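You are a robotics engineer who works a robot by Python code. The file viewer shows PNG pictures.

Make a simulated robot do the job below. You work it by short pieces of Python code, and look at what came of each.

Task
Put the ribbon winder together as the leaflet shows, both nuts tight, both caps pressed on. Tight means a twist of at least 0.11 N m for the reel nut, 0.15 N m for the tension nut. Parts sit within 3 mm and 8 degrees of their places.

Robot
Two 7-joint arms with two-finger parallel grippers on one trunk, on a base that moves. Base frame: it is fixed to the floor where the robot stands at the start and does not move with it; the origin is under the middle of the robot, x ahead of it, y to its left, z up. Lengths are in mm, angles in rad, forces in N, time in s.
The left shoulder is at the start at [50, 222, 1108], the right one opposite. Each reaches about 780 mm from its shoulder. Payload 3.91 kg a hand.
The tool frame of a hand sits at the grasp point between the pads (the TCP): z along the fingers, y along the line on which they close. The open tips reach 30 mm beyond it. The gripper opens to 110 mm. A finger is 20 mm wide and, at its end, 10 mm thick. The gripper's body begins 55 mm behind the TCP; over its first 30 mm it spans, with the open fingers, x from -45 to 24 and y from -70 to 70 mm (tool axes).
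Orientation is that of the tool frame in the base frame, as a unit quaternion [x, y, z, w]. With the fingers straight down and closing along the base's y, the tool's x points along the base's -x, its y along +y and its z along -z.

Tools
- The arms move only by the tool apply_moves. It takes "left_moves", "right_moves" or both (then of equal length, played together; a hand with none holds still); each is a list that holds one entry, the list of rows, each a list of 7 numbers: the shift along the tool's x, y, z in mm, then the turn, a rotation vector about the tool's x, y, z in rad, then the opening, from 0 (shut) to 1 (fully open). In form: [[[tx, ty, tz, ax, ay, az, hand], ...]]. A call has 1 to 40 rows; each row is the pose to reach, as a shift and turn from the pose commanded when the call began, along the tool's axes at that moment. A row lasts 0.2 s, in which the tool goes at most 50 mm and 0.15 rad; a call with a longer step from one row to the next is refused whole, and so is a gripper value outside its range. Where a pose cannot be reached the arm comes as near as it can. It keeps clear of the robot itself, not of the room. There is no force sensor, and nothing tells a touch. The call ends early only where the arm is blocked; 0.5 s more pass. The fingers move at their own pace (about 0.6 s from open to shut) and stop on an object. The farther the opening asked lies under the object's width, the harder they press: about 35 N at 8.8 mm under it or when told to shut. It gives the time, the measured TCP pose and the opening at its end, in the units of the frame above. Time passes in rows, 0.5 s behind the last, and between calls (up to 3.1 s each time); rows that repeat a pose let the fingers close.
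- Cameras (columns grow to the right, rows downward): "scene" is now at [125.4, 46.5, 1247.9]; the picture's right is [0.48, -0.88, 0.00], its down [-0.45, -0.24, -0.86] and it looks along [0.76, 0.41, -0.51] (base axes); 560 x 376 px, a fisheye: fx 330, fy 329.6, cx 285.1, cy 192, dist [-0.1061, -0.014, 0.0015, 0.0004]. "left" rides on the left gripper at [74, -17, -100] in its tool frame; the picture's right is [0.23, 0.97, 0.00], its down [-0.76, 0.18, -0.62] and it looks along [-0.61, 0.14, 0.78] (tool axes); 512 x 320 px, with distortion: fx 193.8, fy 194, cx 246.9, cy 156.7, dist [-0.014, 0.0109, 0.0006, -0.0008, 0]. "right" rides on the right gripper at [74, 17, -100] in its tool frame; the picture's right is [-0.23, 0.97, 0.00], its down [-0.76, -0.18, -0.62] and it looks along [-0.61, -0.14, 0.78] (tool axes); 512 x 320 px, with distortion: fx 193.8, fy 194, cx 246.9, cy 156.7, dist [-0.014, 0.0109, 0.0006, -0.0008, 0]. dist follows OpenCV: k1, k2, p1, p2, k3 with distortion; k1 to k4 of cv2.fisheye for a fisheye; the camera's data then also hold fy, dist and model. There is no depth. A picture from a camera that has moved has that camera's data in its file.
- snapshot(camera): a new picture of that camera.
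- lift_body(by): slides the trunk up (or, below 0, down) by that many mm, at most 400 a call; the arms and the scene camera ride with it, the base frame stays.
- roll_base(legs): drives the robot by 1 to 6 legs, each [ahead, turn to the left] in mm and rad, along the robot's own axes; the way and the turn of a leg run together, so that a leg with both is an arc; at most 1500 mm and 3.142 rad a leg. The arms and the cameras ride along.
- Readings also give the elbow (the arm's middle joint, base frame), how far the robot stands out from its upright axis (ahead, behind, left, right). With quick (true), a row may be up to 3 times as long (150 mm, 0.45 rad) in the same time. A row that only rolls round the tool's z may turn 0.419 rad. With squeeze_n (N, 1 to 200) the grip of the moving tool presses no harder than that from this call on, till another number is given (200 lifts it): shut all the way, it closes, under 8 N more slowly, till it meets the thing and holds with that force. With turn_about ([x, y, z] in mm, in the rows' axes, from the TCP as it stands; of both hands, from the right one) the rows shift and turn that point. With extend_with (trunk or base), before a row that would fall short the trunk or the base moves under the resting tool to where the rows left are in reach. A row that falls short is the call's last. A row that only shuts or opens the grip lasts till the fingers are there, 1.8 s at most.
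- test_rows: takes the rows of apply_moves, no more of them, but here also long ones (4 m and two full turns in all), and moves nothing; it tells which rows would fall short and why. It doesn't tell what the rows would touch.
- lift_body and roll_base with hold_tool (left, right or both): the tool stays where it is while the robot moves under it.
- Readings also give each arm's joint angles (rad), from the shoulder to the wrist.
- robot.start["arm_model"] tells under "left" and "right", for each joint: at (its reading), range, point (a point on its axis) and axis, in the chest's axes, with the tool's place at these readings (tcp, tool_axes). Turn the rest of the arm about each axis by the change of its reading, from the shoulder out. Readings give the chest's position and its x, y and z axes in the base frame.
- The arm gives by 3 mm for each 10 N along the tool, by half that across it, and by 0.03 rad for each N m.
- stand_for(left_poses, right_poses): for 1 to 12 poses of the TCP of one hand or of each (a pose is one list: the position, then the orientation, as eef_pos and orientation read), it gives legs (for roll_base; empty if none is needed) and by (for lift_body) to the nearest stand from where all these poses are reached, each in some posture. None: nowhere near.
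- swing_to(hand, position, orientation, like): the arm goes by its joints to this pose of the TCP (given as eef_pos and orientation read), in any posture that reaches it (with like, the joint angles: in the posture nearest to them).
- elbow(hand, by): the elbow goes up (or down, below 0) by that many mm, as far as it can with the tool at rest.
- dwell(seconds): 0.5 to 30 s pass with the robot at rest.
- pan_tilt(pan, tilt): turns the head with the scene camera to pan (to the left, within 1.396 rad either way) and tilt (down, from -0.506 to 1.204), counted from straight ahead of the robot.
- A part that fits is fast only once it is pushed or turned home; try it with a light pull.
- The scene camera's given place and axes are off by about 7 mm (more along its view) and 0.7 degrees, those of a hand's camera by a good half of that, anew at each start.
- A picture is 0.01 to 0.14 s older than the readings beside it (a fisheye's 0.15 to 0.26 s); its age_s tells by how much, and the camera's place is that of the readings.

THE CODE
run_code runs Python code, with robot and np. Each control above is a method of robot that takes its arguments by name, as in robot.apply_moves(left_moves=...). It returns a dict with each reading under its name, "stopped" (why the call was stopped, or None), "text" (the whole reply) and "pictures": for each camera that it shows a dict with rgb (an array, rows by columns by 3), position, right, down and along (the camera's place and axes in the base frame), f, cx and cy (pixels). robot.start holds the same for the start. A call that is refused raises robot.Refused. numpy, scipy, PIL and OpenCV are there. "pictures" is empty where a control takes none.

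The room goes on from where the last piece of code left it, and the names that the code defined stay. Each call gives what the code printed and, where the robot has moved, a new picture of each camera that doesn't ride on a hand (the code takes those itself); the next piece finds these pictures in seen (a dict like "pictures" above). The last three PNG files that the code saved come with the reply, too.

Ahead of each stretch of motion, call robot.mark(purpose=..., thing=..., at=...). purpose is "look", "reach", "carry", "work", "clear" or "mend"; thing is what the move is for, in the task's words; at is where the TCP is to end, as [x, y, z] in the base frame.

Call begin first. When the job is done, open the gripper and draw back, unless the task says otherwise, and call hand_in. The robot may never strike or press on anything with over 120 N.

Request:
begin()

```text
The code runs in /workdir/runs/start0.
t: 0.0
left_eef_pos: [184.5, 287.2, 1167.8]
left_orientation: [-0.001, 1.0, -0.001, 0.0]
left_width: 110.1
left_joint angles: [0.545, 2.166, 0.326, 2.239, -0.552, 1.84, -2.395]
left_elbow: [-24.5, 466.3, 1263.7]
right_eef_pos: [342.1, 2.1, 1178.1]
right_orientation: [0.0, 1.0, 0.0, 0.001]
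right_width: 110.0
right_joint angles: [2.255, 0.229, -1.513, 1.529, 2.241, -1.787, 1.395]
right_elbow: [277.9, -269.7, 1294.8]
trunk travel left (down, up): [-350.0, 132.0]
robot x, y, heading: [3.8, -2.1, -0.006]
stands out: [386.0, 293.0, 540.0, 327.0]
chest position: [0.7, -0.5, 1108.8]
chest axes: [[1.0, 0.0, 0.0], [0.0, 1.0, 0.0], [0.0, 0.0, 1.0]]
head pan, tilt: [0.497, 0.536]
at 0 s; pictures: scene
```

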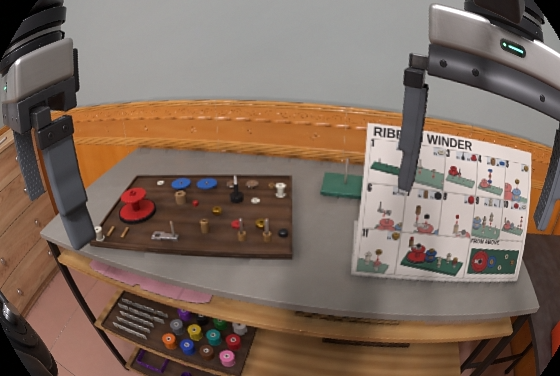

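```python
import pprint, cv2
from PIL import Image
print(robot.start.keys())
for k,v in robot.start.items():
    if k not in ('pictures',): print(k, v)
def save(p,name,s=1):
    im=Image.fromarray(p['rgb'])
    if s!=1: im=im.resize((int(im.width*s),int(im.height*s)),Image.LANCZOS)
    im.save(name)
P={}
for c in ['scene','left','right']:
    r=robot.snapshot(camera=c)
    P[c]=r['pictures'][c]
    print({k:v for k,v in P[c].items() if k!='rgb'})
    save(P[c],c+'.png',3 if c=='scene' else 2)
```

```text
dict_keys(['stopped', 'text', 't', 'left_eef_pos', 'left_orientation', 'left_width', 'left_joint angles', 'left_elbow', 'right_eef_pos', 'right_orientation', 'right_width', 'right_joint angles', 'right_elbow', 'trunk travel left (down, up)', 'robot x, y, heading', 'stands out', 'chest position', 'chest axes', 'head pan, tilt', 'pictures', 'arm_model'])
stopped None
text t: 0.0
left_eef_pos: [184.5, 287.2, 1167.8]
left_orientation: [-0.001, 1.0, -0.001, 0.0]
left_width: 110.1
left_joint angles: [0.545, 2.166, 0.326, 2.239, -0.552, 1.84, -2.395]
left_elbow: [-24.5, 466.3, 1263.7]
right_eef_pos: [342.1, 2.1, 1178.1]
right_orientation: [0.0, 1.0, 0.0, 0.001]
right_width: 110.0
right_joint angles: [2.255, 0.229, -1.513, 1.529, 2.241, -1.787, 1.395]
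right_elbow: [277.9, -269.7, 1294.8]
trunk travel left (down, up): [-350.0, 132.0]
robot x, y, heading: [3.8, -2.1, -0.006]
stands out: [386.0, 293.0, 540.0, 327.0]
chest position: [0.7, -0.5, 1108.8]
chest axes: [[1.0, 0.0, 0.0], [0.0, 1.0, 0.0], [0.0, 0.0, 1.0]]
head pan, tilt: [0.497, 0.536]
t 0.0
left_eef_pos [184.5, 287.2, 1167.8]
left_orientation [-0.001, 1.0, -0.001, 0.0]
left_width 110.1
left_joint angles [0.545, 2.166, 0.326, 2.239, -0.552, 1.84, -2.395]
left_elbow [-24.5, 466.3, 1263.7]
right_eef_pos [342.1, 2.1, 1178.1]
right_orientation [0.0, 1.0, 0.0, 0.001]
right_width 110.0
right_joint angles [2.255, 0.229, -1.513, 1.529, 2.241, -1.787, 1.395]
right_elbow [277.9, -269.7, 1294.8]
trunk travel left (down, up) [-350.0, 132.0]
robot x, y, heading [3.8, -2.1, -0.006]
stands out [386.0, 293.0, 540.0, 327.0]
chest position [0.7, -0.5, 1108.8]
chest axes [[1.0, 0.0, 0.0], [0.0, 1.0, 0.0], [0.0, 0.0, 1.0]]
head pan, tilt [0.497, 0.536]
arm_model {'left': {'at': [0.54384, 2.16648, 0.3269, 2.23978, -0.55083, 1.83888, -2.39512], 'range': [[-1.15192, 2.96706], [-0.40143, 2.56563], [-2.56563, 2.56563], [0.03491, 2.51327], [-2.86234, 2.86234], [-2.00713, 2.00713], [-3.00197, 3.00197]], 'point': [[50.0, 157.8, 0.0], [50.0, 222.2, 0.0], [24.1, 296.1, 42.9], [-22.9, 465.0, 157.3], [46.1, 415.4, 198.1], [184.7, 287.2, 250.0], [184.7, 287.2, 195.0]], 'axis': [[0.0, -1.0, 0.0], [0.8557, 0.0, 0.5174], [0.2903, -0.8277, -0.4802], [0.6804, 0.5314, -0.5047], [-0.7079, 0.6547, -0.265], [0.6789, 0.7342, 0.0001], [-0.0002, 0.0001, 1.0]], 'slides': [False, False, False, False, False, False, False], 'tcp': [184.8, 287.2, 60.0], 'tool_axes': [[-1.0, -0.0002, -0.0002], [-0.0002, 1.0, -0.0001], [0.0002, -0.0001, -1.0]]}, 'right': {'at': [2.25549, 0.22881, -1.51285, 1.52821, 2.24188, -1.78634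, 1.39522], 'range': [[-1.15192, 2.96706], [-0.40143, 2.56563], [-2.56563, 2.56563], [0.03491, 2.51327], [-2.86234, 2.86234], [-2.00713, 2.00713], [-3.00197, 3.00197]], 'point': [[50.0, -157.8, 0.0], [50.0, -222.2, 0.0], [117.4, -242.5, 55.0], [277.3, -270.3, 187.1], [308.0, -187.0, 218.9], [341.4, 1.3, 260.8], [341.4, 1.4, 205.8]], 'axis': [[0.0, -1.0, 0.0], [0.6324, 0.0, -0.7747], [0.7545, -0.2268, 0.6159], [-0.6415, -0.0564, 0.7651], [0.1708, 0.9618, 0.214], [0.9846, -0.1748, -0.0001], [-0.0001, 0.0001, -1.0]], 'slides': [False, False, False, False, False, False, False], 'tcp': [341.4, 1.4, 70.8], 'tool_axes': [[-1.0, 0.0, 0.0001], [0.0, 1.0, 0.0001], [-0.0001, 0.0001, -1.0]]}}
{'position': array([ 125.4,   46.5, 1247.9]), 'right': array([ 0.4779, -0.8784,  0.    ]), 'down': array([-0.4483, -0.2439, -0.8599]), 'along': array([ 0.7554,  0.4109, -0.5104]), 'f': 330.0, 'cx': 285.1, 'cy': 192.0, 'fy': 329.6, 'dist': array([-0.1061, -0.014 ,  0.0015,  0.0004]), 'model': 'fisheye', 'age_s': 0.235}
{'position': array([ 110.8,  269.4, 1269.7]), 'right': array([-2.288e-01,  9.735e-01, -8.000e-04]), 'down': array([0.7607, 0.1793, 0.6239]), 'along': array([ 0.6075,  0.1422, -0.7815]), 'f': 193.8, 'cx': 246.9, 'cy': 156.7, 'fy': 194.0, 'dist': array([-0.014 ,  0.0109,  0.0006, -0.0008,  0.    ]), 'model': 'radial', 'age_s': 0.044}
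{'position': array([ 269. ,   19.5, 1279.5]), 'right': array([ 2.288e-01,  9.734e-01, -8.000e-04]), 'down': array([ 0.7617, -0.1786,  0.6228]), 'along': array([ 0.6062, -0.1431, -0.7823]), 'f': 193.8, 'cx': 246.9, 'cy': 156.7, 'fy': 194.0, 'dist': array([-0.014 ,  0.0109,  0.0006, -0.0008,  0.    ]), 'model': 'radial', 'age_s': 0.044}
at 0 s; pictures: scene.png, left.png, right.png
```

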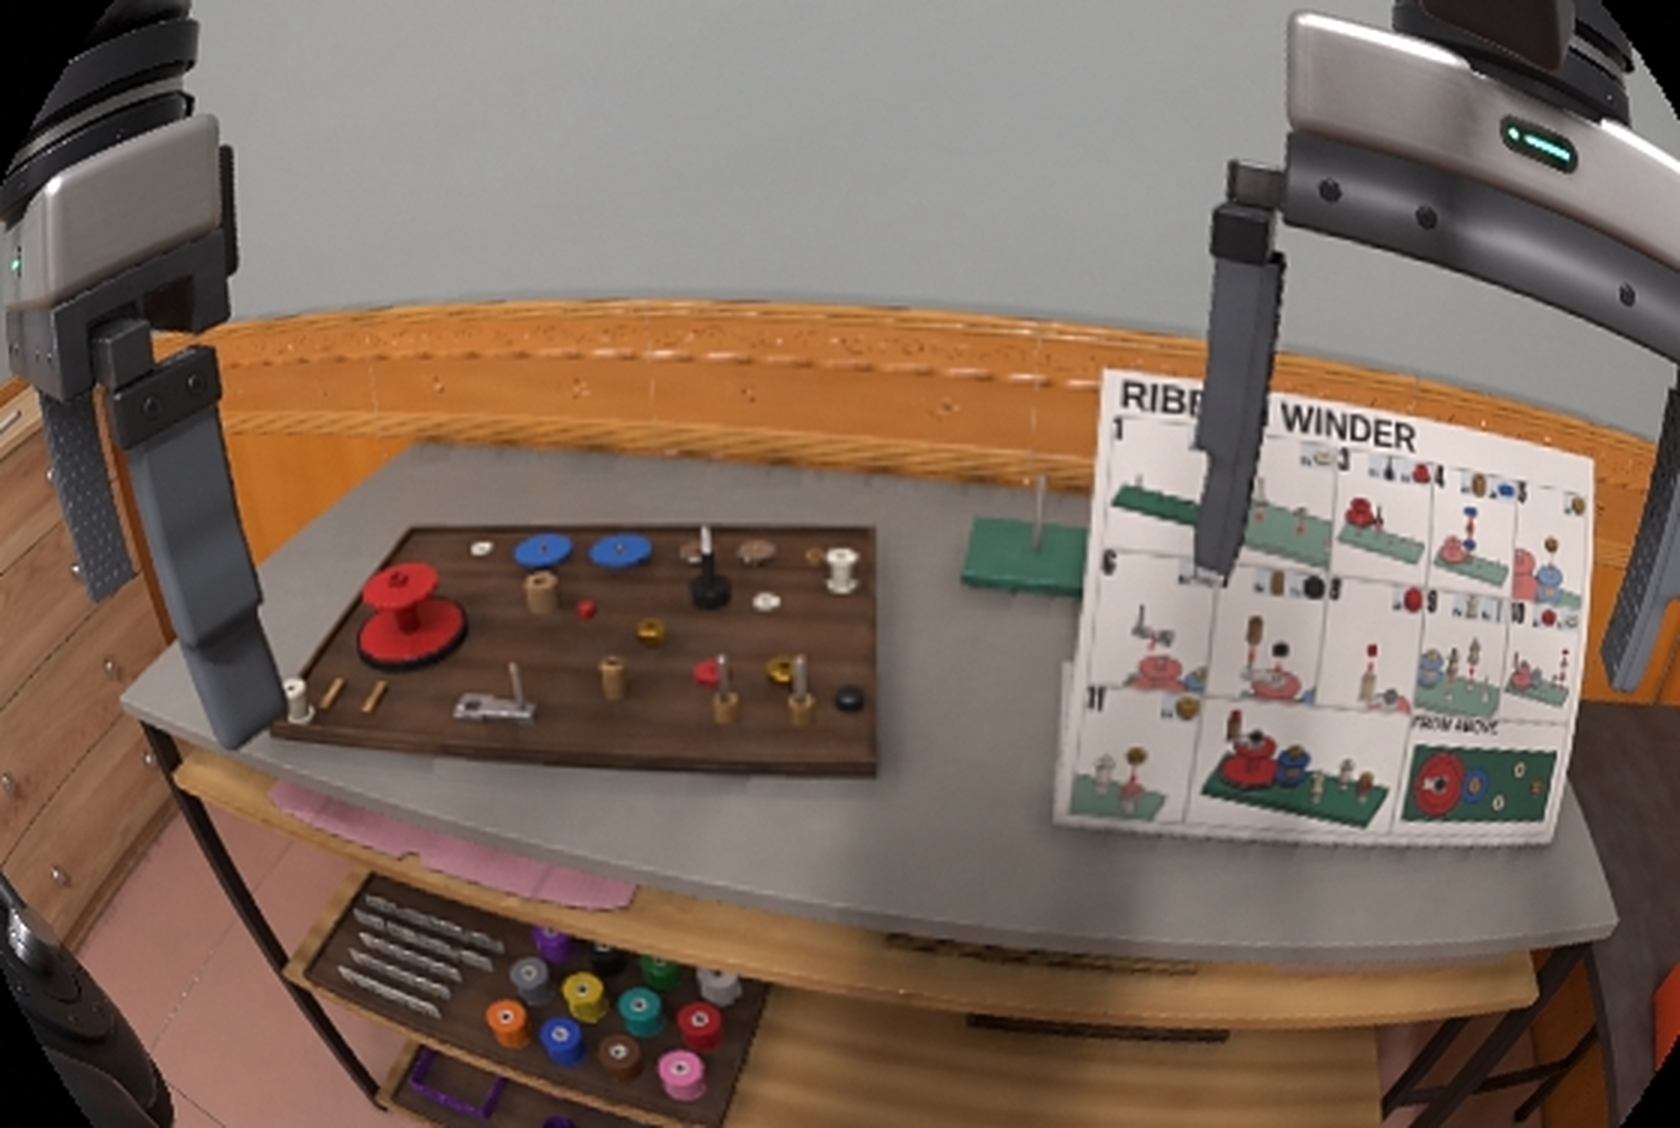

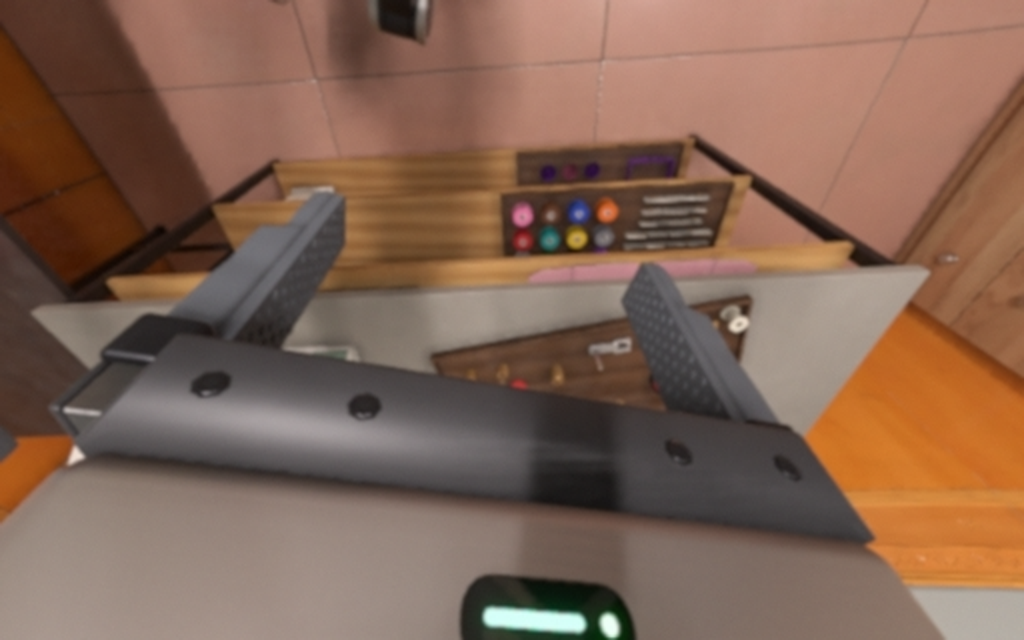

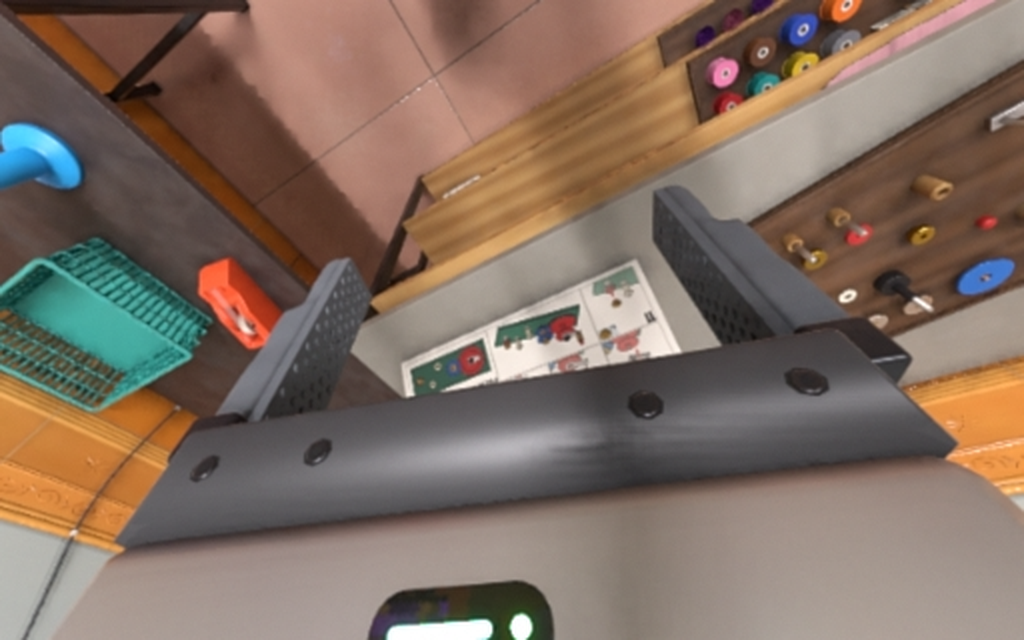

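```python
lib = r'''
import numpy as np, cv2
from PIL import Image, ImageDraw
from scipy.spatial.transform import Rotation as Rot
def K(p): return np.array([[p['f'],0,p['cx']],[0,p.get('fy',p['f']),p['cy']],[0,0,1.]])
def Rm(p):
    M=np.array([p['right'],p['down'],p['along']],float)
    U,S,Vt=np.linalg.svd(M); return U@Vt
def rayc(p,uv):
    uv=np.array(uv,float).reshape(-1,1,2)
    if p['model']=='fisheye':
        n=cv2.fisheye.undistortPoints(uv,K(p),np.array(p['dist'],float))
    else:
        n=cv2.undistortPointsIter(uv,K(p),np.array(p['dist'],float),None,None,(3,50,1e-9))
    n=n.reshape(-1,2); d=np.c_[n,np.ones(len(n))]
    return d/np.linalg.norm(d,axis=1)[:,None]
def ray(p,uv):
    d=rayc(p,uv)@Rm(p)
    return d[0] if np.ndim(uv)==1 else d
def proj(p,X):
    X=np.array(X,float); one=X.ndim==1
    c=(X.reshape(-1,3)-p['position'])@Rm(p).T
    if p['model']=='fisheye':
        r=np.hypot(c[:,0],c[:,1]); th=np.arctan2(r,c[:,2]); k=p['dist']
        td=th*(1+k[0]*th**2+k[1]*th**4+k[2]*th**6+k[3]*th**8)
        s=td/np.maximum(r,1e-9); x=c[:,0]*s; y=c[:,1]*s
    else:
        a=c[:,0]/c[:,2]; b=c[:,1]/c[:,2]; r2=a*a+b*b; k=p['dist']
        g=1+k[0]*r2+k[1]*r2**2+k[4]*r2**3
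        x=a*g+2*k[2]*a*b+k[3]*(r2+2*a*a); y=b*g+k[2]*(r2+2*b*b)+2*k[3]*a*b
    uv=np.c_[p['f']*x+p['cx'],p.get('fy',p['f'])*y+p['cy']]
    return uv[0] if one else uv
def onz(p,uv,z):
    d=ray(p,uv); o=np.array(p['position'],float)
    if d.ndim==1: return o+d*(z-o[2])/d[2]
    return o+d*((z-o[2])/d[:,2])[:,None]
def tri(obs):
    A=np.zeros((3,3)); b=np.zeros(3)
    for p,uv in obs:
        d=ray(p,uv); M=np.eye(3)-np.outer(d,d); A+=M; b+=M@p['position']
    X=np.linalg.solve(A,b)
    return X,[np.round(proj(p,X)-np.array(uv),1) for p,uv in obs]
def save(p,name,s=1):
    im=Image.fromarray(p['rgb'] if isinstance(p,dict) else p)
    if s!=1: im=im.resize((int(im.width*s),int(im.height*s)),Image.BICUBIC)
    im.save(name)
def crop(p,box,name,s=8,grid=10,pts=None,gamma=1.0,lines=None):
    x0,y0,x1,y1=[int(round(v)) for v in box]
    a=p['rgb'] if isinstance(p,dict) else p
    if gamma!=1: a=(255*(a/255.)**gamma).astype(np.uint8)
    im=Image.fromarray(a).crop((x0,y0,x1,y1)).resize(((x1-x0)*s,(y1-y0)*s),Image.BICUBIC)
    d=ImageDraw.Draw(im)
    f=lambda u,v:((u-x0+.5)*s,(v-y0+.5)*s)
    if grid:
        for u in range((x0//grid+1)*grid,x1,grid):
            X=f(u,0)[0]; d.line([(X,0),(X,8)],fill=(255,255,0)); d.text((X+2,8),str(u),fill=(255,255,0))
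        for v in range((y0//grid+1)*grid,y1,grid):
            Y=f(0,v)[1]; d.line([(0,Y),(8,Y)],fill=(255,255,0)); d.text((10,Y-5),str(v),fill=(255,255,0))
        for u in range((x0//grid+1)*grid,x1,grid):
            for v in range((y0//grid+1)*grid,y1,grid):
                X,Y=f(u,v); d.point([(X,Y),(X+1,Y),(X,Y+1),(X-1,Y),(X,Y-1)],fill=(0,255,255))
    if pts is not None:
        for u,v in np.array(pts).reshape(-1,2):
            X,Y=f(u,v); d.line([(X-4,Y),(X+4,Y)],fill=(255,0,255)); d.line([(X,Y-4),(X,Y+4)],fill=(255,0,255))
    if lines is not None:
        for L in lines:
            d.line([f(u,v) for u,v in L],fill=(255,0,255))
    if name: im.save(name)
    return im
'''
open('lib.py','w').write(lib); exec(lib)
np.set_printoptions(precision=1,suppress=True,linewidth=150)
S0,L0,R0=P['scene'],P['left'],P['right']
f3=lambda u,v:((u+.5)/3-.5,(v+.5)/3-.5)
f2=lambda u,v:((u+.5)/2-.5,(v+.5)/2-.5)
print('tray FR',tri([(S0,f3(876,768)),(L0,f2(433,357))]))
print('tray FL',tri([(S0,f3(272,733)),(L0,f2(750,297))]))
print('table FL',tri([(S0,f3(122,697)),(L0,f2(928,270))]))
print('table FR',tri([(S0,f3(1617,922)),(L0,f2(33,312)),(R0,f2(358,323))]))
print('leaf BL',tri([(S0,f3(1055,822)),(R0,f2(637,260))]))
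print('leaf BR',tri([(S0,f3(1551,842)),(R0,f2(402,362))]))
print('blue disc',tri([(S0,f3(620,550)),(R0,f2(985,277))]))
print('washer',tri([(S0,f3(766,602)),(R0,f2(848,296))]))
crop(S0,(345,115,540,290),'a.png',s=7,grid=0)
```

```text
tray FR (array([576.5, 274.4, 804.8]), [array([ 1. , -3.1]), array([ 0.3, -2. ])])
tray FL (array([354.1, 729.4, 788.4]), [array([ 1. , -2.3]), array([ 0.5, -2.2])])
table FL (array([257.1, 959.7, 782.8]), [array([ 0.6, -1. ]), array([ 0.7, -1.3])])
table FR (array([ 571.6, -269.7,  849.4]), [array([-4. , -3.5]), array([ 0. , -1.9]), array([-4.9,  0.4])])
leaf BL (array([611.2, 157.2, 768. ]), [array([-1.5, -1.2]), array([-1.4, -0.2])])
leaf BR (array([ 748.3, -275.5,  756.6]), [array([-0.1, -0. ]), array([-0.1,  0. ])])
blue disc (array([737.2, 644.6, 795.2]), [array([-1. , -1.5]), array([-2.9, -0.6])])
washer (array([744.6, 478.8, 780.9]), [array([-1.1, -1.5]), array([-2. , -0.5])])
at 0 s; pictures: a.png
```

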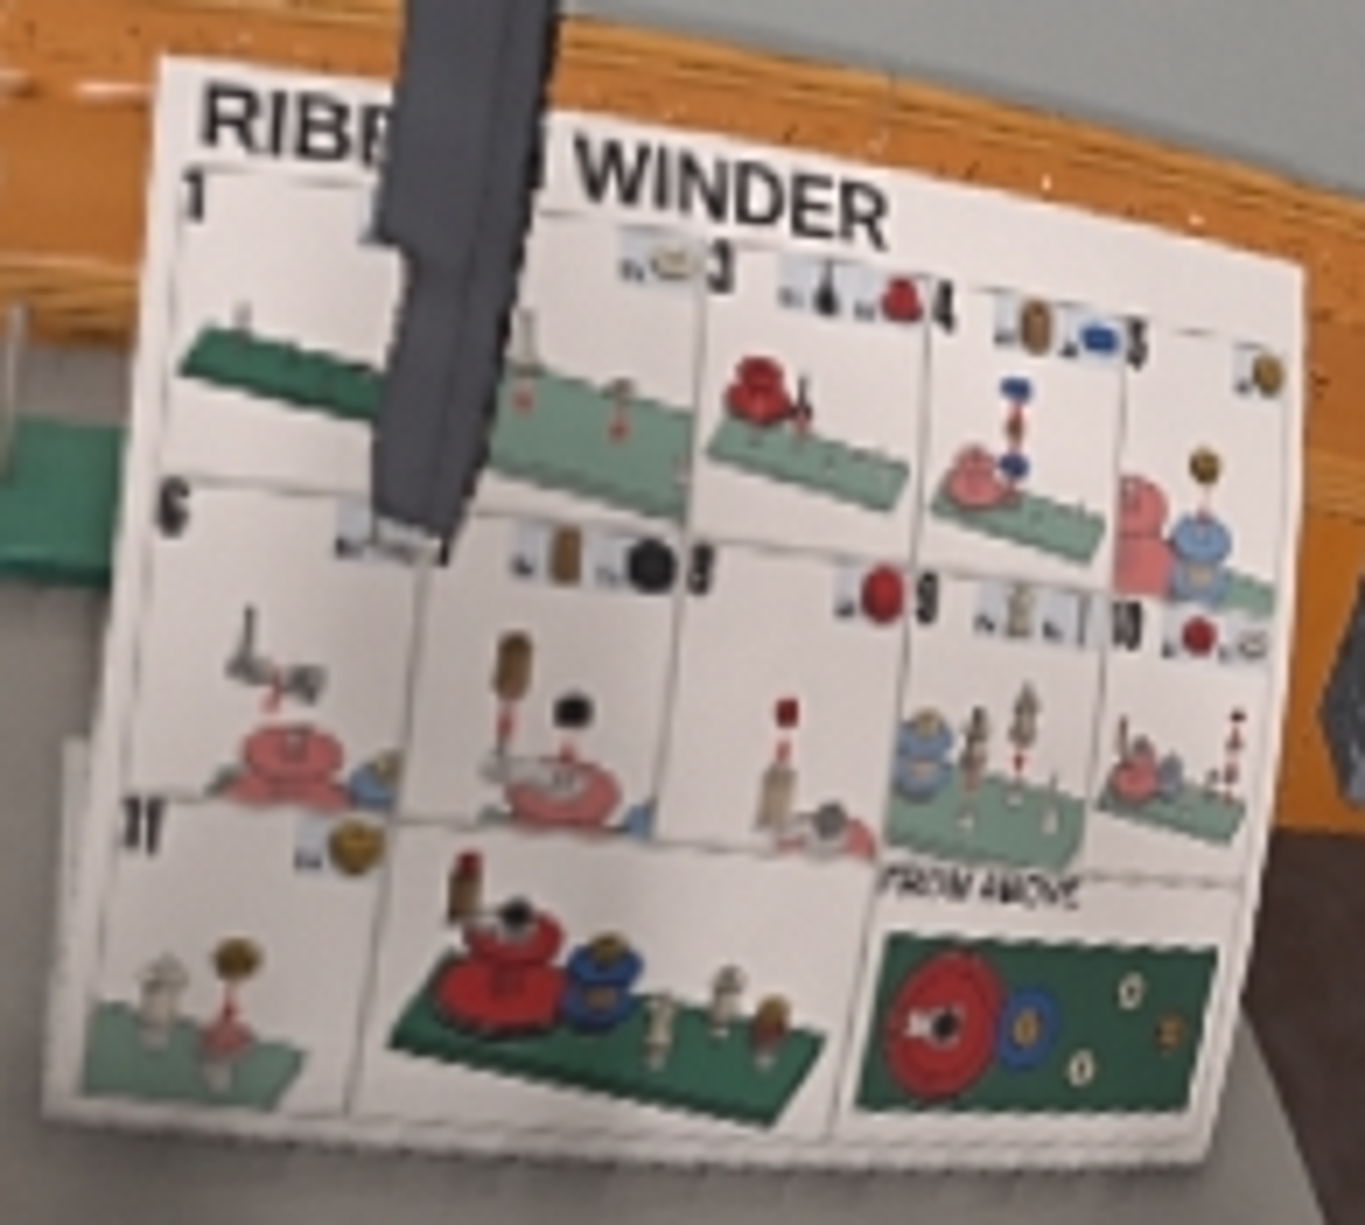

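```python
for z in (760,775,790):
    print('z',z)
    for n,uv in dict(tFL=(122,697),tFR=(1617,922),tBL=(415,447),trFR=(876,768),trFL=(272,733),trBL=(413,527),trBR=(876,528),lBL=(1055,822),lBR=(1551,842),bFL=(962,587),bBL=(975,525),pin=(1036,560)).items():
        print('  ',n,onz(S0,f3(*uv),z))
    print('  L',onz(L0,f2(928,270),z),onz(L0,f2(33,312),z),onz(L0,f2(433,357),z),onz(L0,f2(750,297),z))
    print('  R',onz(R0,f2(637,260),z),onz(R0,f2(402,362),z),onz(R0,f2(985,277),z),onz(S0,f3(620,550),z))
crop(S0,(85,165,300,265),'a.png',s=7,grid=0)
```

```text
z 760
   tFL [ 259.2 1001.   760. ]
   tFR [ 662.  -357.2  760. ]
   tBL [ 866.2 1164.2  760. ]
   trFR [611.6 294.5 760. ]
   trFL [360.2 765.6 760. ]
   trBL [699.7 952.2 760. ]
   trBR [946.5 469.5 760. ]
   lBL [617.2 154.8 760. ]
   lBR [ 744.  -273.7  760. ]
   bFL [879.3 341.8 760. ]
   bBL [1003.8  380.   760. ]
   pin [963.8 296.  760. ]
  L [268.4 994.4 760. ] [ 679.  -388.4  760. ] [632.  275.2 760. ] [376.6 760.6 760. ]
  R [618.3 163.7 760. ] [ 745.1 -273.1  760. ] [775.8 699.5 760. ] [778.4 681.6 760. ]
z 775
   tFL [255.1 971.7 775. ]
   tFR [ 645.5 -344.8  775. ]
   tBL [ 843.4 1129.8  775. ]
   trFR [596.7 286.8 775. ]
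   trFL [353.  743.5 775. ]
   trBL [682.1 924.4 775. ]
   trBR [921.3 456.5 775. ]
   lBL [602.1 151.5 775. ]
   lBR [ 725.  -263.8  775. ]
   bFL [856.1 332.7 775. ]
   bBL [976.8 369.8 775. ]
   pin [938.  288.4 775. ]
  L [263.7 973.1 775. ] [ 662.3 -369.1  775. ] [616.7 275.1 775. ] [368.8 746.2 775. ]
  R [608.2 159.5 775. ] [ 731.4 -264.7  775. ] [761.1 679.9 775. ] [758.4 662.  775. ]
z 790
   tFL [251.  942.4 790. ]
   tFR [ 629.  -332.4  790. ]
   tBL [ 820.6 1095.4  790. ]
   trFR [581.7 279.2 790. ]
   trFL [345.8 721.4 790. ]
   trBL [664.4 896.5 790. ]
   trBR [896.  443.5 790. ]
   lBL [586.9 148.1 790. ]
   lBR [ 706. -254.  790.]
   bFL [832.9 323.6 790. ]
   bBL [949.8 359.5 790. ]
   pin [912.2 280.7 790. ]
  L [259.1 951.8 790. ] [ 645.6 -349.7  790. ] [601.3 274.9 790. ] [361.  731.7 790. ]
  R [598.1 155.3 790. ] [ 717.6 -256.2  790. ] [746.5 660.2 790. ] [738.3 642.5 790. ]
at 0 s; pictures: a.png
```

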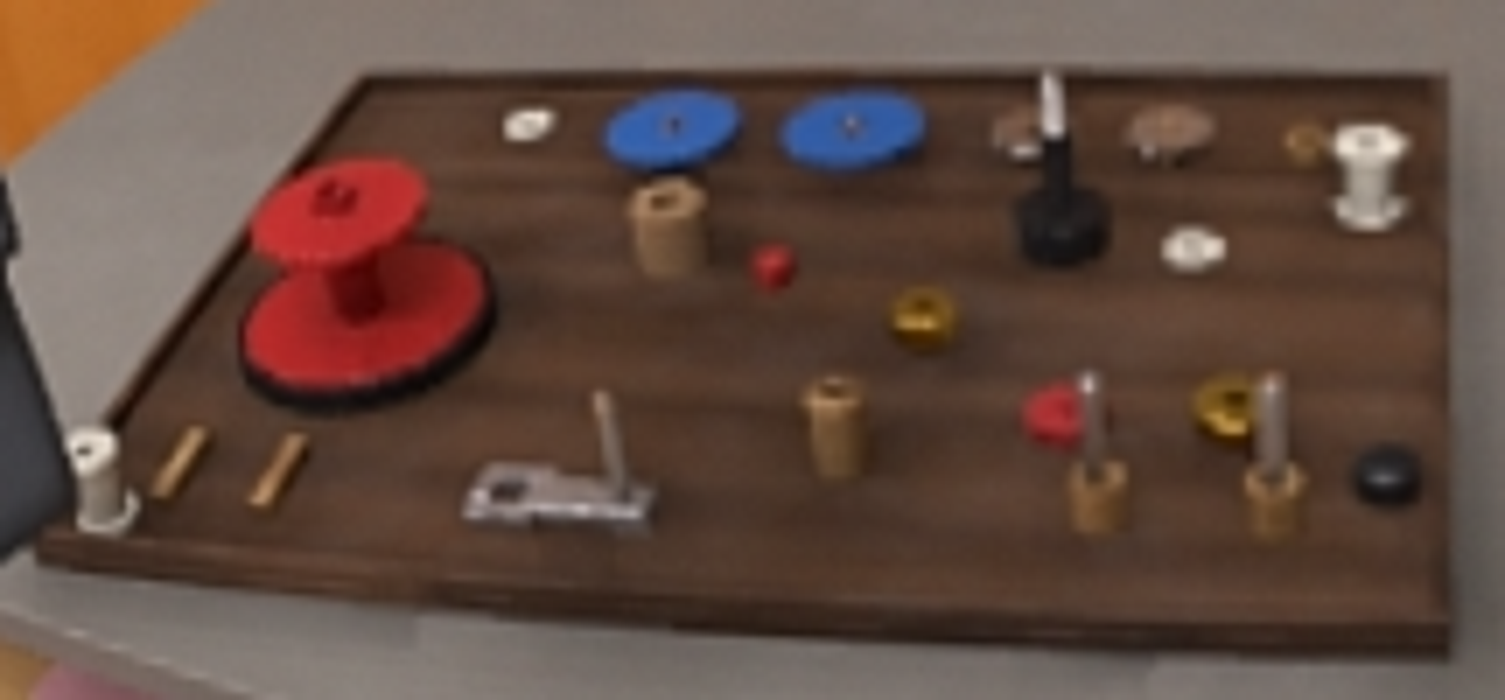

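```python
th=0.291; U=np.array([np.cos(th),np.sin(th),0]); V=np.array([-np.sin(th),np.cos(th),0]); O=np.array([456,308,0.])
def uvz(X): X=np.array(X)-O; return np.array([X@U,X@V,X[2]])
def onplane(p,uv,X0,n):
    d=ray(p,uv); o=p['position']; return o+d*((np.array(X0)-o)@n)/(d@n)
print('leaf TL',uvz(onplane(S0,f3(1104,368),[605,155,775],V)))
print('leaf TR',uvz(onplane(S0,f3(1593,460),[728,-264,775],V)))
print('wheel',onz(L0,f2(400,35),30), onz(L0,f2(280,0),30))
print('legs',uvz(onz(L0,f2(692,137),0)),uvz(onz(L0,f2(275,162),0)),uvz(onz(R0,f2(422,178),0)))
def qdown(yaw):
    return (Rot.from_euler('z',yaw)*Rot.from_quat([0,1,0,0])).as_quat()
for X in ([938,288,850],[960,150,850],[760,660,800],[400,720,800]):
    for h in ('left','right'):
        try:
            r=robot.stand_for(**{h+'_poses':[list(X)+list(qdown(th))]})
            print(X,h,r['text'] if r else r)
        except Exception as e: print(e)
```

```text
leaf TL [ 202.6 -189.3 1059.3]
leaf TR [ 252.8 -626.  1040.6]
wheel [225.1  43.1  30. ] [ 222.7 -253.1   30. ]
legs [  9.7 651.2   0. ] [   6.9 -663.2    0. ] [   4.4 -652.5    0. ]
[938, 288, 850] left legs: [[225.0, 0.0], [0.0, -1.047]]
by: 0.0
[938, 288, 850] right legs: [[225.0, 0.0], [0.0, 1.571]]
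by: 0.0
[960, 150, 850] left legs: [[225.0, 0.0], [0.0, -1.047]]
by: 0.0
[960, 150, 850] right legs: [[225.0, 0.0], [0.0, 1.571]]
by: 0.0
[760, 660, 800] left legs: [[0.0, 1.405], [456.2, 0.0], [0.0, -2.452]]
by: -100.0
[760, 660, 800] right legs: [[0.0, 1.405], [456.2, 0.0], [0.0, 0.166]]
by: -100.0
[400, 720, 800] left legs: [[0.0, 1.107], [167.7, 0.0], [0.0, -1.107]]
by: 0.0
[400, 720, 800] right legs: [[0.0, -1.571], [-675.0, 0.0], [0.0, 1.571]]
by: 0.0
at 0 s; pictures: scene
```

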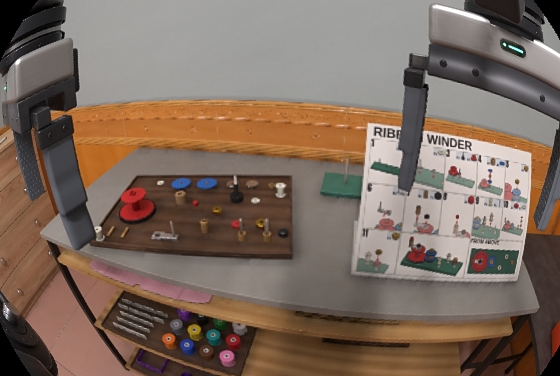

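```python
import time
def W(u,v,z): return O+U*u+V*v+np.array([0,0,z])
def endpose(legs,x=3.8,y=-2.1,h=-0.006):
    for a,t in legs:
        if abs(t)<1e-6: x+=a*np.cos(h); y+=a*np.sin(h)
        else:
            x+=a/t*(np.sin(h+t)-np.sin(h)); y+=-a/t*(np.cos(h+t)-np.cos(h)); h+=t
    return x,y,h
def probe(**k):
    r=robot.stand_for(**k)
    if r is None or r.get('legs') is None: return None if r is None else r['text']
    x,y,h=endpose(r['legs']); return uvz([x,y,0])[:2],round(h-th,2),r['by']
for u in (450,500,550,580):
  for v in (-350,-200,0,200):
    print(u,v,probe(right_poses=[list(W(u,v,850))+list(qdown(th))]))
print('two hands')
for u in (250,300,350,400,450):
    print(u,probe(right_poses=[list(W(u,-100,850))+list(qdown(th))],left_poses=[list(W(u,100,850))+list(qdown(th))]))
am=robot.start['arm_model']
for h in am:
    p=np.array(am[h]['point']); print(h,np.linalg.norm(p[3]-p[1]),np.linalg.norm(p[5]-p[3]),np.linalg.norm(p[5]-am[h]['tcp']))
```

```text
450 -350 (array([-307. , -233.2]), 1.27, 0.0)
450 -200 (array([-307. , -233.2]), 1.27, 0.0)
450 0 (array([-312.9,    4. ]), 1.27, 0.0)
450 200 (array([-318.5,  240.9]), 1.27, 0.0)
500 -350 legs: None
by: None
500 -200 legs: None
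by: None
500 0 legs: None
by: None
500 200 legs: None
by: None
550 -350 legs: None
by: None
550 -200 legs: None
by: None
550 0 legs: None
by: None
550 200 legs: None
by: None
580 -350 legs: None
by: None
580 -200 legs: None
by: None
580 0 legs: None
by: None
580 200 legs: None
by: None
two hands
250 (array([-312.9,    4. ]), -0.03, -100.0)
300 legs: None
by: None
350 legs: None
by: None
400 legs: None
by: None
450 legs: None
by: None
left 298.34466645140486 288.6241327401435 190.00002631578766
right 298.30405629156303 288.62962425918795 190.00002631578766
at 0 s; pictures: scene
```

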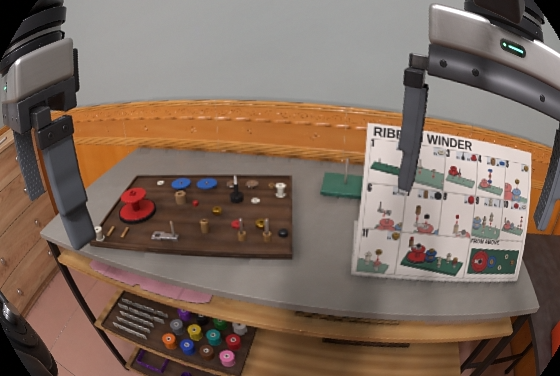

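```python
for uv in [(0,30),(130,125),(260,225),(340,300),(60,160),(240,300)]:
    print(uv,uvz(onz(R0,f2(*uv),740)))
lib2=r'''
from scipy.spatial.transform import Slerp
ST={}
def upd(r):
    for k,v in r.items():
        if k not in('pictures','text'): ST[k]=v
    return r
def pose(h):
    return np.array(ST[h+'_eef_pos'],float),Rot.from_quat(ST[h+'_orientation'])
def Rdown(yaw): return Rot.from_euler('z',yaw)*Rot.from_quat([0,1,0,0])
def rows_from(p0,R0_,path):
    return [list(map(float,np.r_[R0_.inv().apply(np.array(p)-p0),(R0_.inv()*R).as_rotvec(),g])) for p,R,g in path]
def show(h=None):
    for k in ([h] if h else ['left','right']):
        print(k,np.array(ST[k+'_eef_pos']),'uvz',uvz(ST[k+'_eef_pos']),'w',ST[k+'_width'],'j',ST[k+'_joint angles'],'elb',uvz(ST[k+'_elbow']))
    print('t',ST['t'],'robot',ST['robot x, y, heading'],'trunk',ST['trunk travel left (down, up)'],'stopped',ST['stopped'])
def snap(c):
    r=upd(robot.snapshot(camera=c)); p=dict(r['pictures'][c]); 
    p['st']=dict(ST); p['cam']=c
    return p
'''
open('lib2.py','w').write(lib2); exec(lib2)
upd(robot.start)
p0,Rr=pose('right')
tgt=np.array([200,-310,1178.])
ss=np.linspace(0,1,11)[1:]; ss=ss*0.5+0.5*(ss*ss*(3-2*ss))
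path=[(p0+(tgt-p0)*s+np.array([40,-20,0])*np.sin(np.pi*s),Rr,1) for s in ss]
rows=rows_from(p0,Rr,path)
print(robot.test_rows(right_moves=[rows])['text'])
```

```text
(0, 30) [-512.6 -711.7  740. ]
(130, 125) [-391.2 -687.7  740. ]
(260, 225) [-214.5 -658.2  740. ]
(340, 300) [ -49.6 -653.6  740. ]
(60, 160) [-411.7 -812.4  740. ]
(240, 300) [-136.4 -804.3  740. ]
right hand would fall short: row 9, 10 (row 9: joint 1, 6 at its end (1 is at the shoulder); short by 17.0 mm and 0.0 rad; another posture of the arm reaches the last pose; with extend_with the robot looks for a place from which the rows are in reach)
at 0 s; pictures: scene
```

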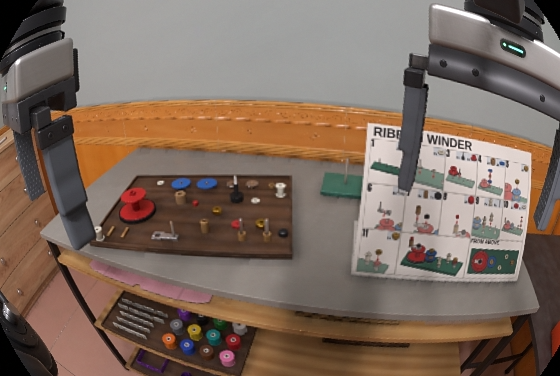

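```python
lib3=r'''
from scipy.optimize import least_squares
AM=robot.start['arm_model']
def fk(h,q,full=False):
    m=AM[h]; R=np.eye(3); t=np.zeros(3); pts=[]; axs=[]
    for i in range(7):
        a=np.array(m['axis'][i]); a=a/np.linalg.norm(a); c=np.array(m['point'][i])
        pts.append(R@c+t); axs.append(R@a)
        Ri=Rot.from_rotvec(a*(q[i]-m['at'][i])).as_matrix()
        t=t+R@(c-Ri@c); R=R@Ri
    p=R@np.array(m['tcp'])+t; Rt=R@np.array(m['tool_axes']).T
    return (p,Rt,np.array(pts),np.array(axs)) if full else (p,Rt)
def ik(h,p,R,q0,w=0.5,mar=0.05):
    rg=np.array(AM[h]['range']); Rm_=R.as_matrix() if hasattr(R,'as_matrix') else R
    q0=np.clip(q0,rg[:,0]+mar+1e-3,rg[:,1]-mar-1e-3)
    def f(q):
        pp,RR=fk(h,q)
        return np.r_[pp-p,300*Rot.from_matrix(RR@Rm_.T).as_rotvec(),w*(q-q0)]
    s=least_squares(f,q0,bounds=(rg[:,0]+mar,rg[:,1]-mar))
    return s.x,np.linalg.norm(s.fun[:6])
def chest():
    return np.array(ST['chest position'],float),np.array(ST['chest axes'],float).T
'''
open('lib3.py','w').write(lib3); exec(lib3)
np.set_printoptions(precision=2,suppress=True,linewidth=150)
p,R_,pts,axs=fk('right',np.zeros(7),True); print(p,R_,pts,axs,sep='\n')
for u in (465,480,490):
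  for v in (-400,-300,-200,-100,0,100,200,300):
    print(u,v,probe(right_poses=[list(W(u,v,830))+list(qdown(th))]))
```

```text
[  50.08 -222.14 -775.58]
[[-1. -0. -0.]
 [-0.  1.  0.]
 [ 0.  0. -1.]]
[[  50.   -157.8     0.  ]
 [  50.   -222.2     0.  ]
 [  49.98 -222.24  -89.33]
 [  69.96 -222.29 -297.64]
 [  50.   -222.23 -389.8 ]
 [  49.99 -222.17 -585.58]
 [  50.08 -222.15 -640.58]]
[[ 0. -1.  0.]
 [-1.  0.  0.]
 [-0.  0. -1.]
 [ 0. -1. -0.]
 [-0.  0. -1.]
 [ 0. -1. -0.]
 [-0.  0. -1.]]
465 -400 legs: None
by: None
465 -300 (array([-307.01, -233.17]), 1.27, -100.0)
465 -200 (array([-307.01, -233.17]), 1.27, -100.0)
465 -100 legs: None
by: None
465 0 (array([-312.93,    3.96]), 1.27, -100.0)
465 100 legs: None
by: None
465 200 legs: None
by: None
465 300 legs: None
by: None
480 -400 legs: None
by: None
480 -300 legs: None
by: None
480 -200 legs: None
by: None
480 -100 legs: None
by: None
480 0 legs: None
by: None
480 100 legs: None
by: None
480 200 legs: None
by: None
480 300 legs: None
by: None
490 -400 legs: None
by: None
490 -300 legs: None
by: None
490 -200 legs: None
by: None
490 -100 legs: None
by: None
490 0 legs: None
by: None
490 100 legs: None
by: None
490 200 legs: None
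by: None
490 300 legs: None
by: None
at 0 s; pictures: scene
```

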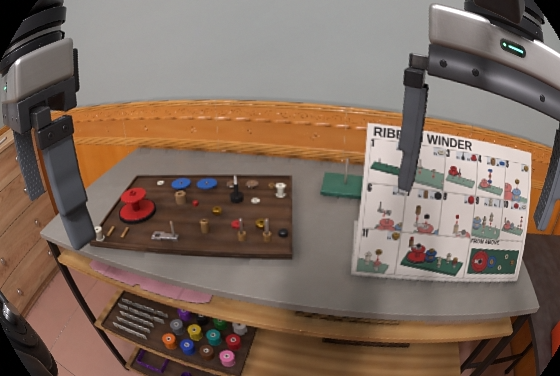

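```python
def smooth(n):
    s=np.linspace(0,1,n+1)[1:]; return s*0.5+0.5*(s*s*(3-2*s))
for tgt,yaw in (([300,-290,1178.],-0.6),([300,-320,1178.],-0.8),([320,-300,1178.],-0.8)):
    tgt=np.array(tgt)
    path=[(p0+(tgt-p0)*s+np.array([20,0,0])*np.sin(np.pi*s),Rdown(yaw*s),1) for s in smooth(9)]
    rows=rows_from(p0,Rr,path)
    print(robot.test_rows(right_moves=[rows])['text'])
    q=np.array(ST['right_joint angles'])
    for p,R_,g in path: q,e=ik('right',p-np.array([0,0,1108.8]),R_,q)
    print(q,e,fk('right',q,True)[2][3])
# continuing to a side reach
for p,yaw in (([300,-400,0],-0.9),([290,-500,-80],-1.0),([280,-600,-150],-1.1),([270,-700,-200],-1.1)):
    q,e=ik('right',np.array(p),Rdown(yaw),q); print(q,e,fk('right',q,True)[2][3])
```

```text
every row is in reach
[ 2.75  1.09 -2.03  1.93  2.27 -1.96  1.46] 0.0008229901731873983 [ 116.66 -477.71  138.78]
every row is in reach
[ 2.92  1.11 -2.24  1.9   2.25 -1.96  1.53] 0.6049073571285559 [  94.45 -482.53  138.71]
every row is in reach
[ 2.71  1.07 -2.04  1.86  2.23 -1.96  1.59] 0.0006584833923209027 [ 124.26 -475.22  139.47]
[ 2.92  1.37 -2.4   1.93  1.97 -1.96  1.44] 19.779147473212156 [  80.66 -510.99   68.15]
[ 1.75  1.72 -1.35  1.86  1.66 -1.96  1.15] 0.01473977148724347 [  23.81 -519.35   -0.13]
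[ 1.66  1.78 -1.5   1.56  1.55 -1.72  0.88] 0.0007180633130834166 [   6.63 -517.33   -2.34]
[ 1.58  1.66 -1.62  1.06  1.59 -1.54  0.5 ] 0.0017610005676387886 [  44.07 -520.44   -0.99]
at 0 s; pictures: scene
```

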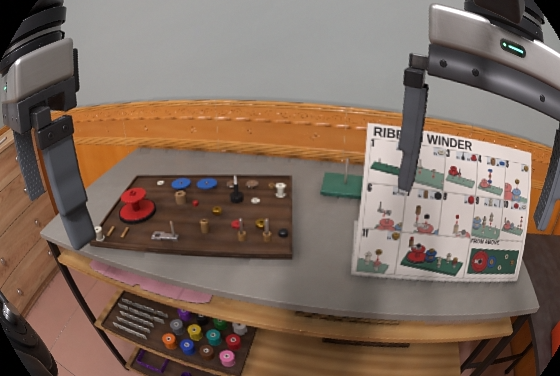

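```python
tgt=np.array([320,-300,1178.])
path=[(p0+(tgt-p0)*s+np.array([20,0,0])*np.sin(np.pi*s),Rdown(-0.8*s),1) for s in smooth(9)]
robot.mark(purpose='look',thing='leaflet',at=list(tgt))
upd(robot.apply_moves(right_moves=[rows_from(p0,Rr,path)])); show()
R1=snap('right'); S1=snap('scene')
robot.mark(purpose='look',thing='leaflet',at=[520,-300,1178])
r=upd(robot.roll_base(legs=[[200,0]])); print(r['text']); show()
R2=snap('right'); S2=snap('scene'); L2=snap('left')
save(R1,'a.png',2); save(R2,'b.png',2); save(S2,'c.png',3)
```

```text
left [ 184.5  287.1 1167.9] uvz [-266.08   57.87 1167.9 ] w 110.1 j [0.543, 2.168, 0.328, 2.238, -0.55, 1.84, -2.396] elb [-414.88  289.51 1263.7 ]
right [ 317.6 -301.8 1178.7] uvz [-307.54 -544.45 1178.7 ] w 110.0 j [2.581, 1.105, -1.868, 1.859, 2.199, -2.018, 1.634] elb [-536.5  -660.65 1232.9 ]
t 2.3 robot [3.8, -2.1, -0.006] trunk [-350.0, 132.0] stopped None
t: 4.2
left_eef_pos: [385.9, 287.5, 1169.3]
left_orientation: [-0.002, 1.0, -0.001, 0.0]
left_width: 110.1
left_joint angles: [0.543, 2.168, 0.328, 2.238, -0.55, 1.84, -2.396]
left_elbow: [178.7, 465.7, 1262.0]
right_eef_pos: [520.7, -299.2, 1178.3]
right_orientation: [0.387, 0.922, 0.001, -0.001]
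right_width: 110.0
right_joint angles: [2.578, 1.098, -1.868, 1.855, 2.201, -2.018, 1.634]
right_elbow: [337.2, -475.4, 1232.5]
trunk travel left (down, up): [-349.0, 133.0]
robot x, y, heading: [199.2, -3.5, 0.001]
stands out: [377.0, 293.0, 539.0, 546.0]
chest position: [202.1, -0.7, 1108.5]
chest axes: [[1.0, 0.0017, -0.0002], [-0.0017, 1.0, 0.0], [0.0002, 0.0, 1.0]]
head pan, tilt: [0.497, 0.536]
left [ 385.9  287.5 1169.3] uvz [ -73.03    0.47 1169.3 ] w 110.1 j [0.543, 2.168, 0.328, 2.238, -0.55, 1.84, -2.396] elb [-220.4   230.63 1262.  ]
right [ 520.7 -299.2 1178.3] uvz [-112.23 -600.23 1178.3 ] w 110.0 j [2.578, 1.098, -1.868, 1.855, 2.201, -2.018, 1.634] elb [-338.57 -716.38 1232.5 ]
t 4.2 robot [199.2, -3.5, 0.001] trunk [-349.0, 133.0] stopped None
at 4 s; pictures: scene, a.png, b.png, c.png
```

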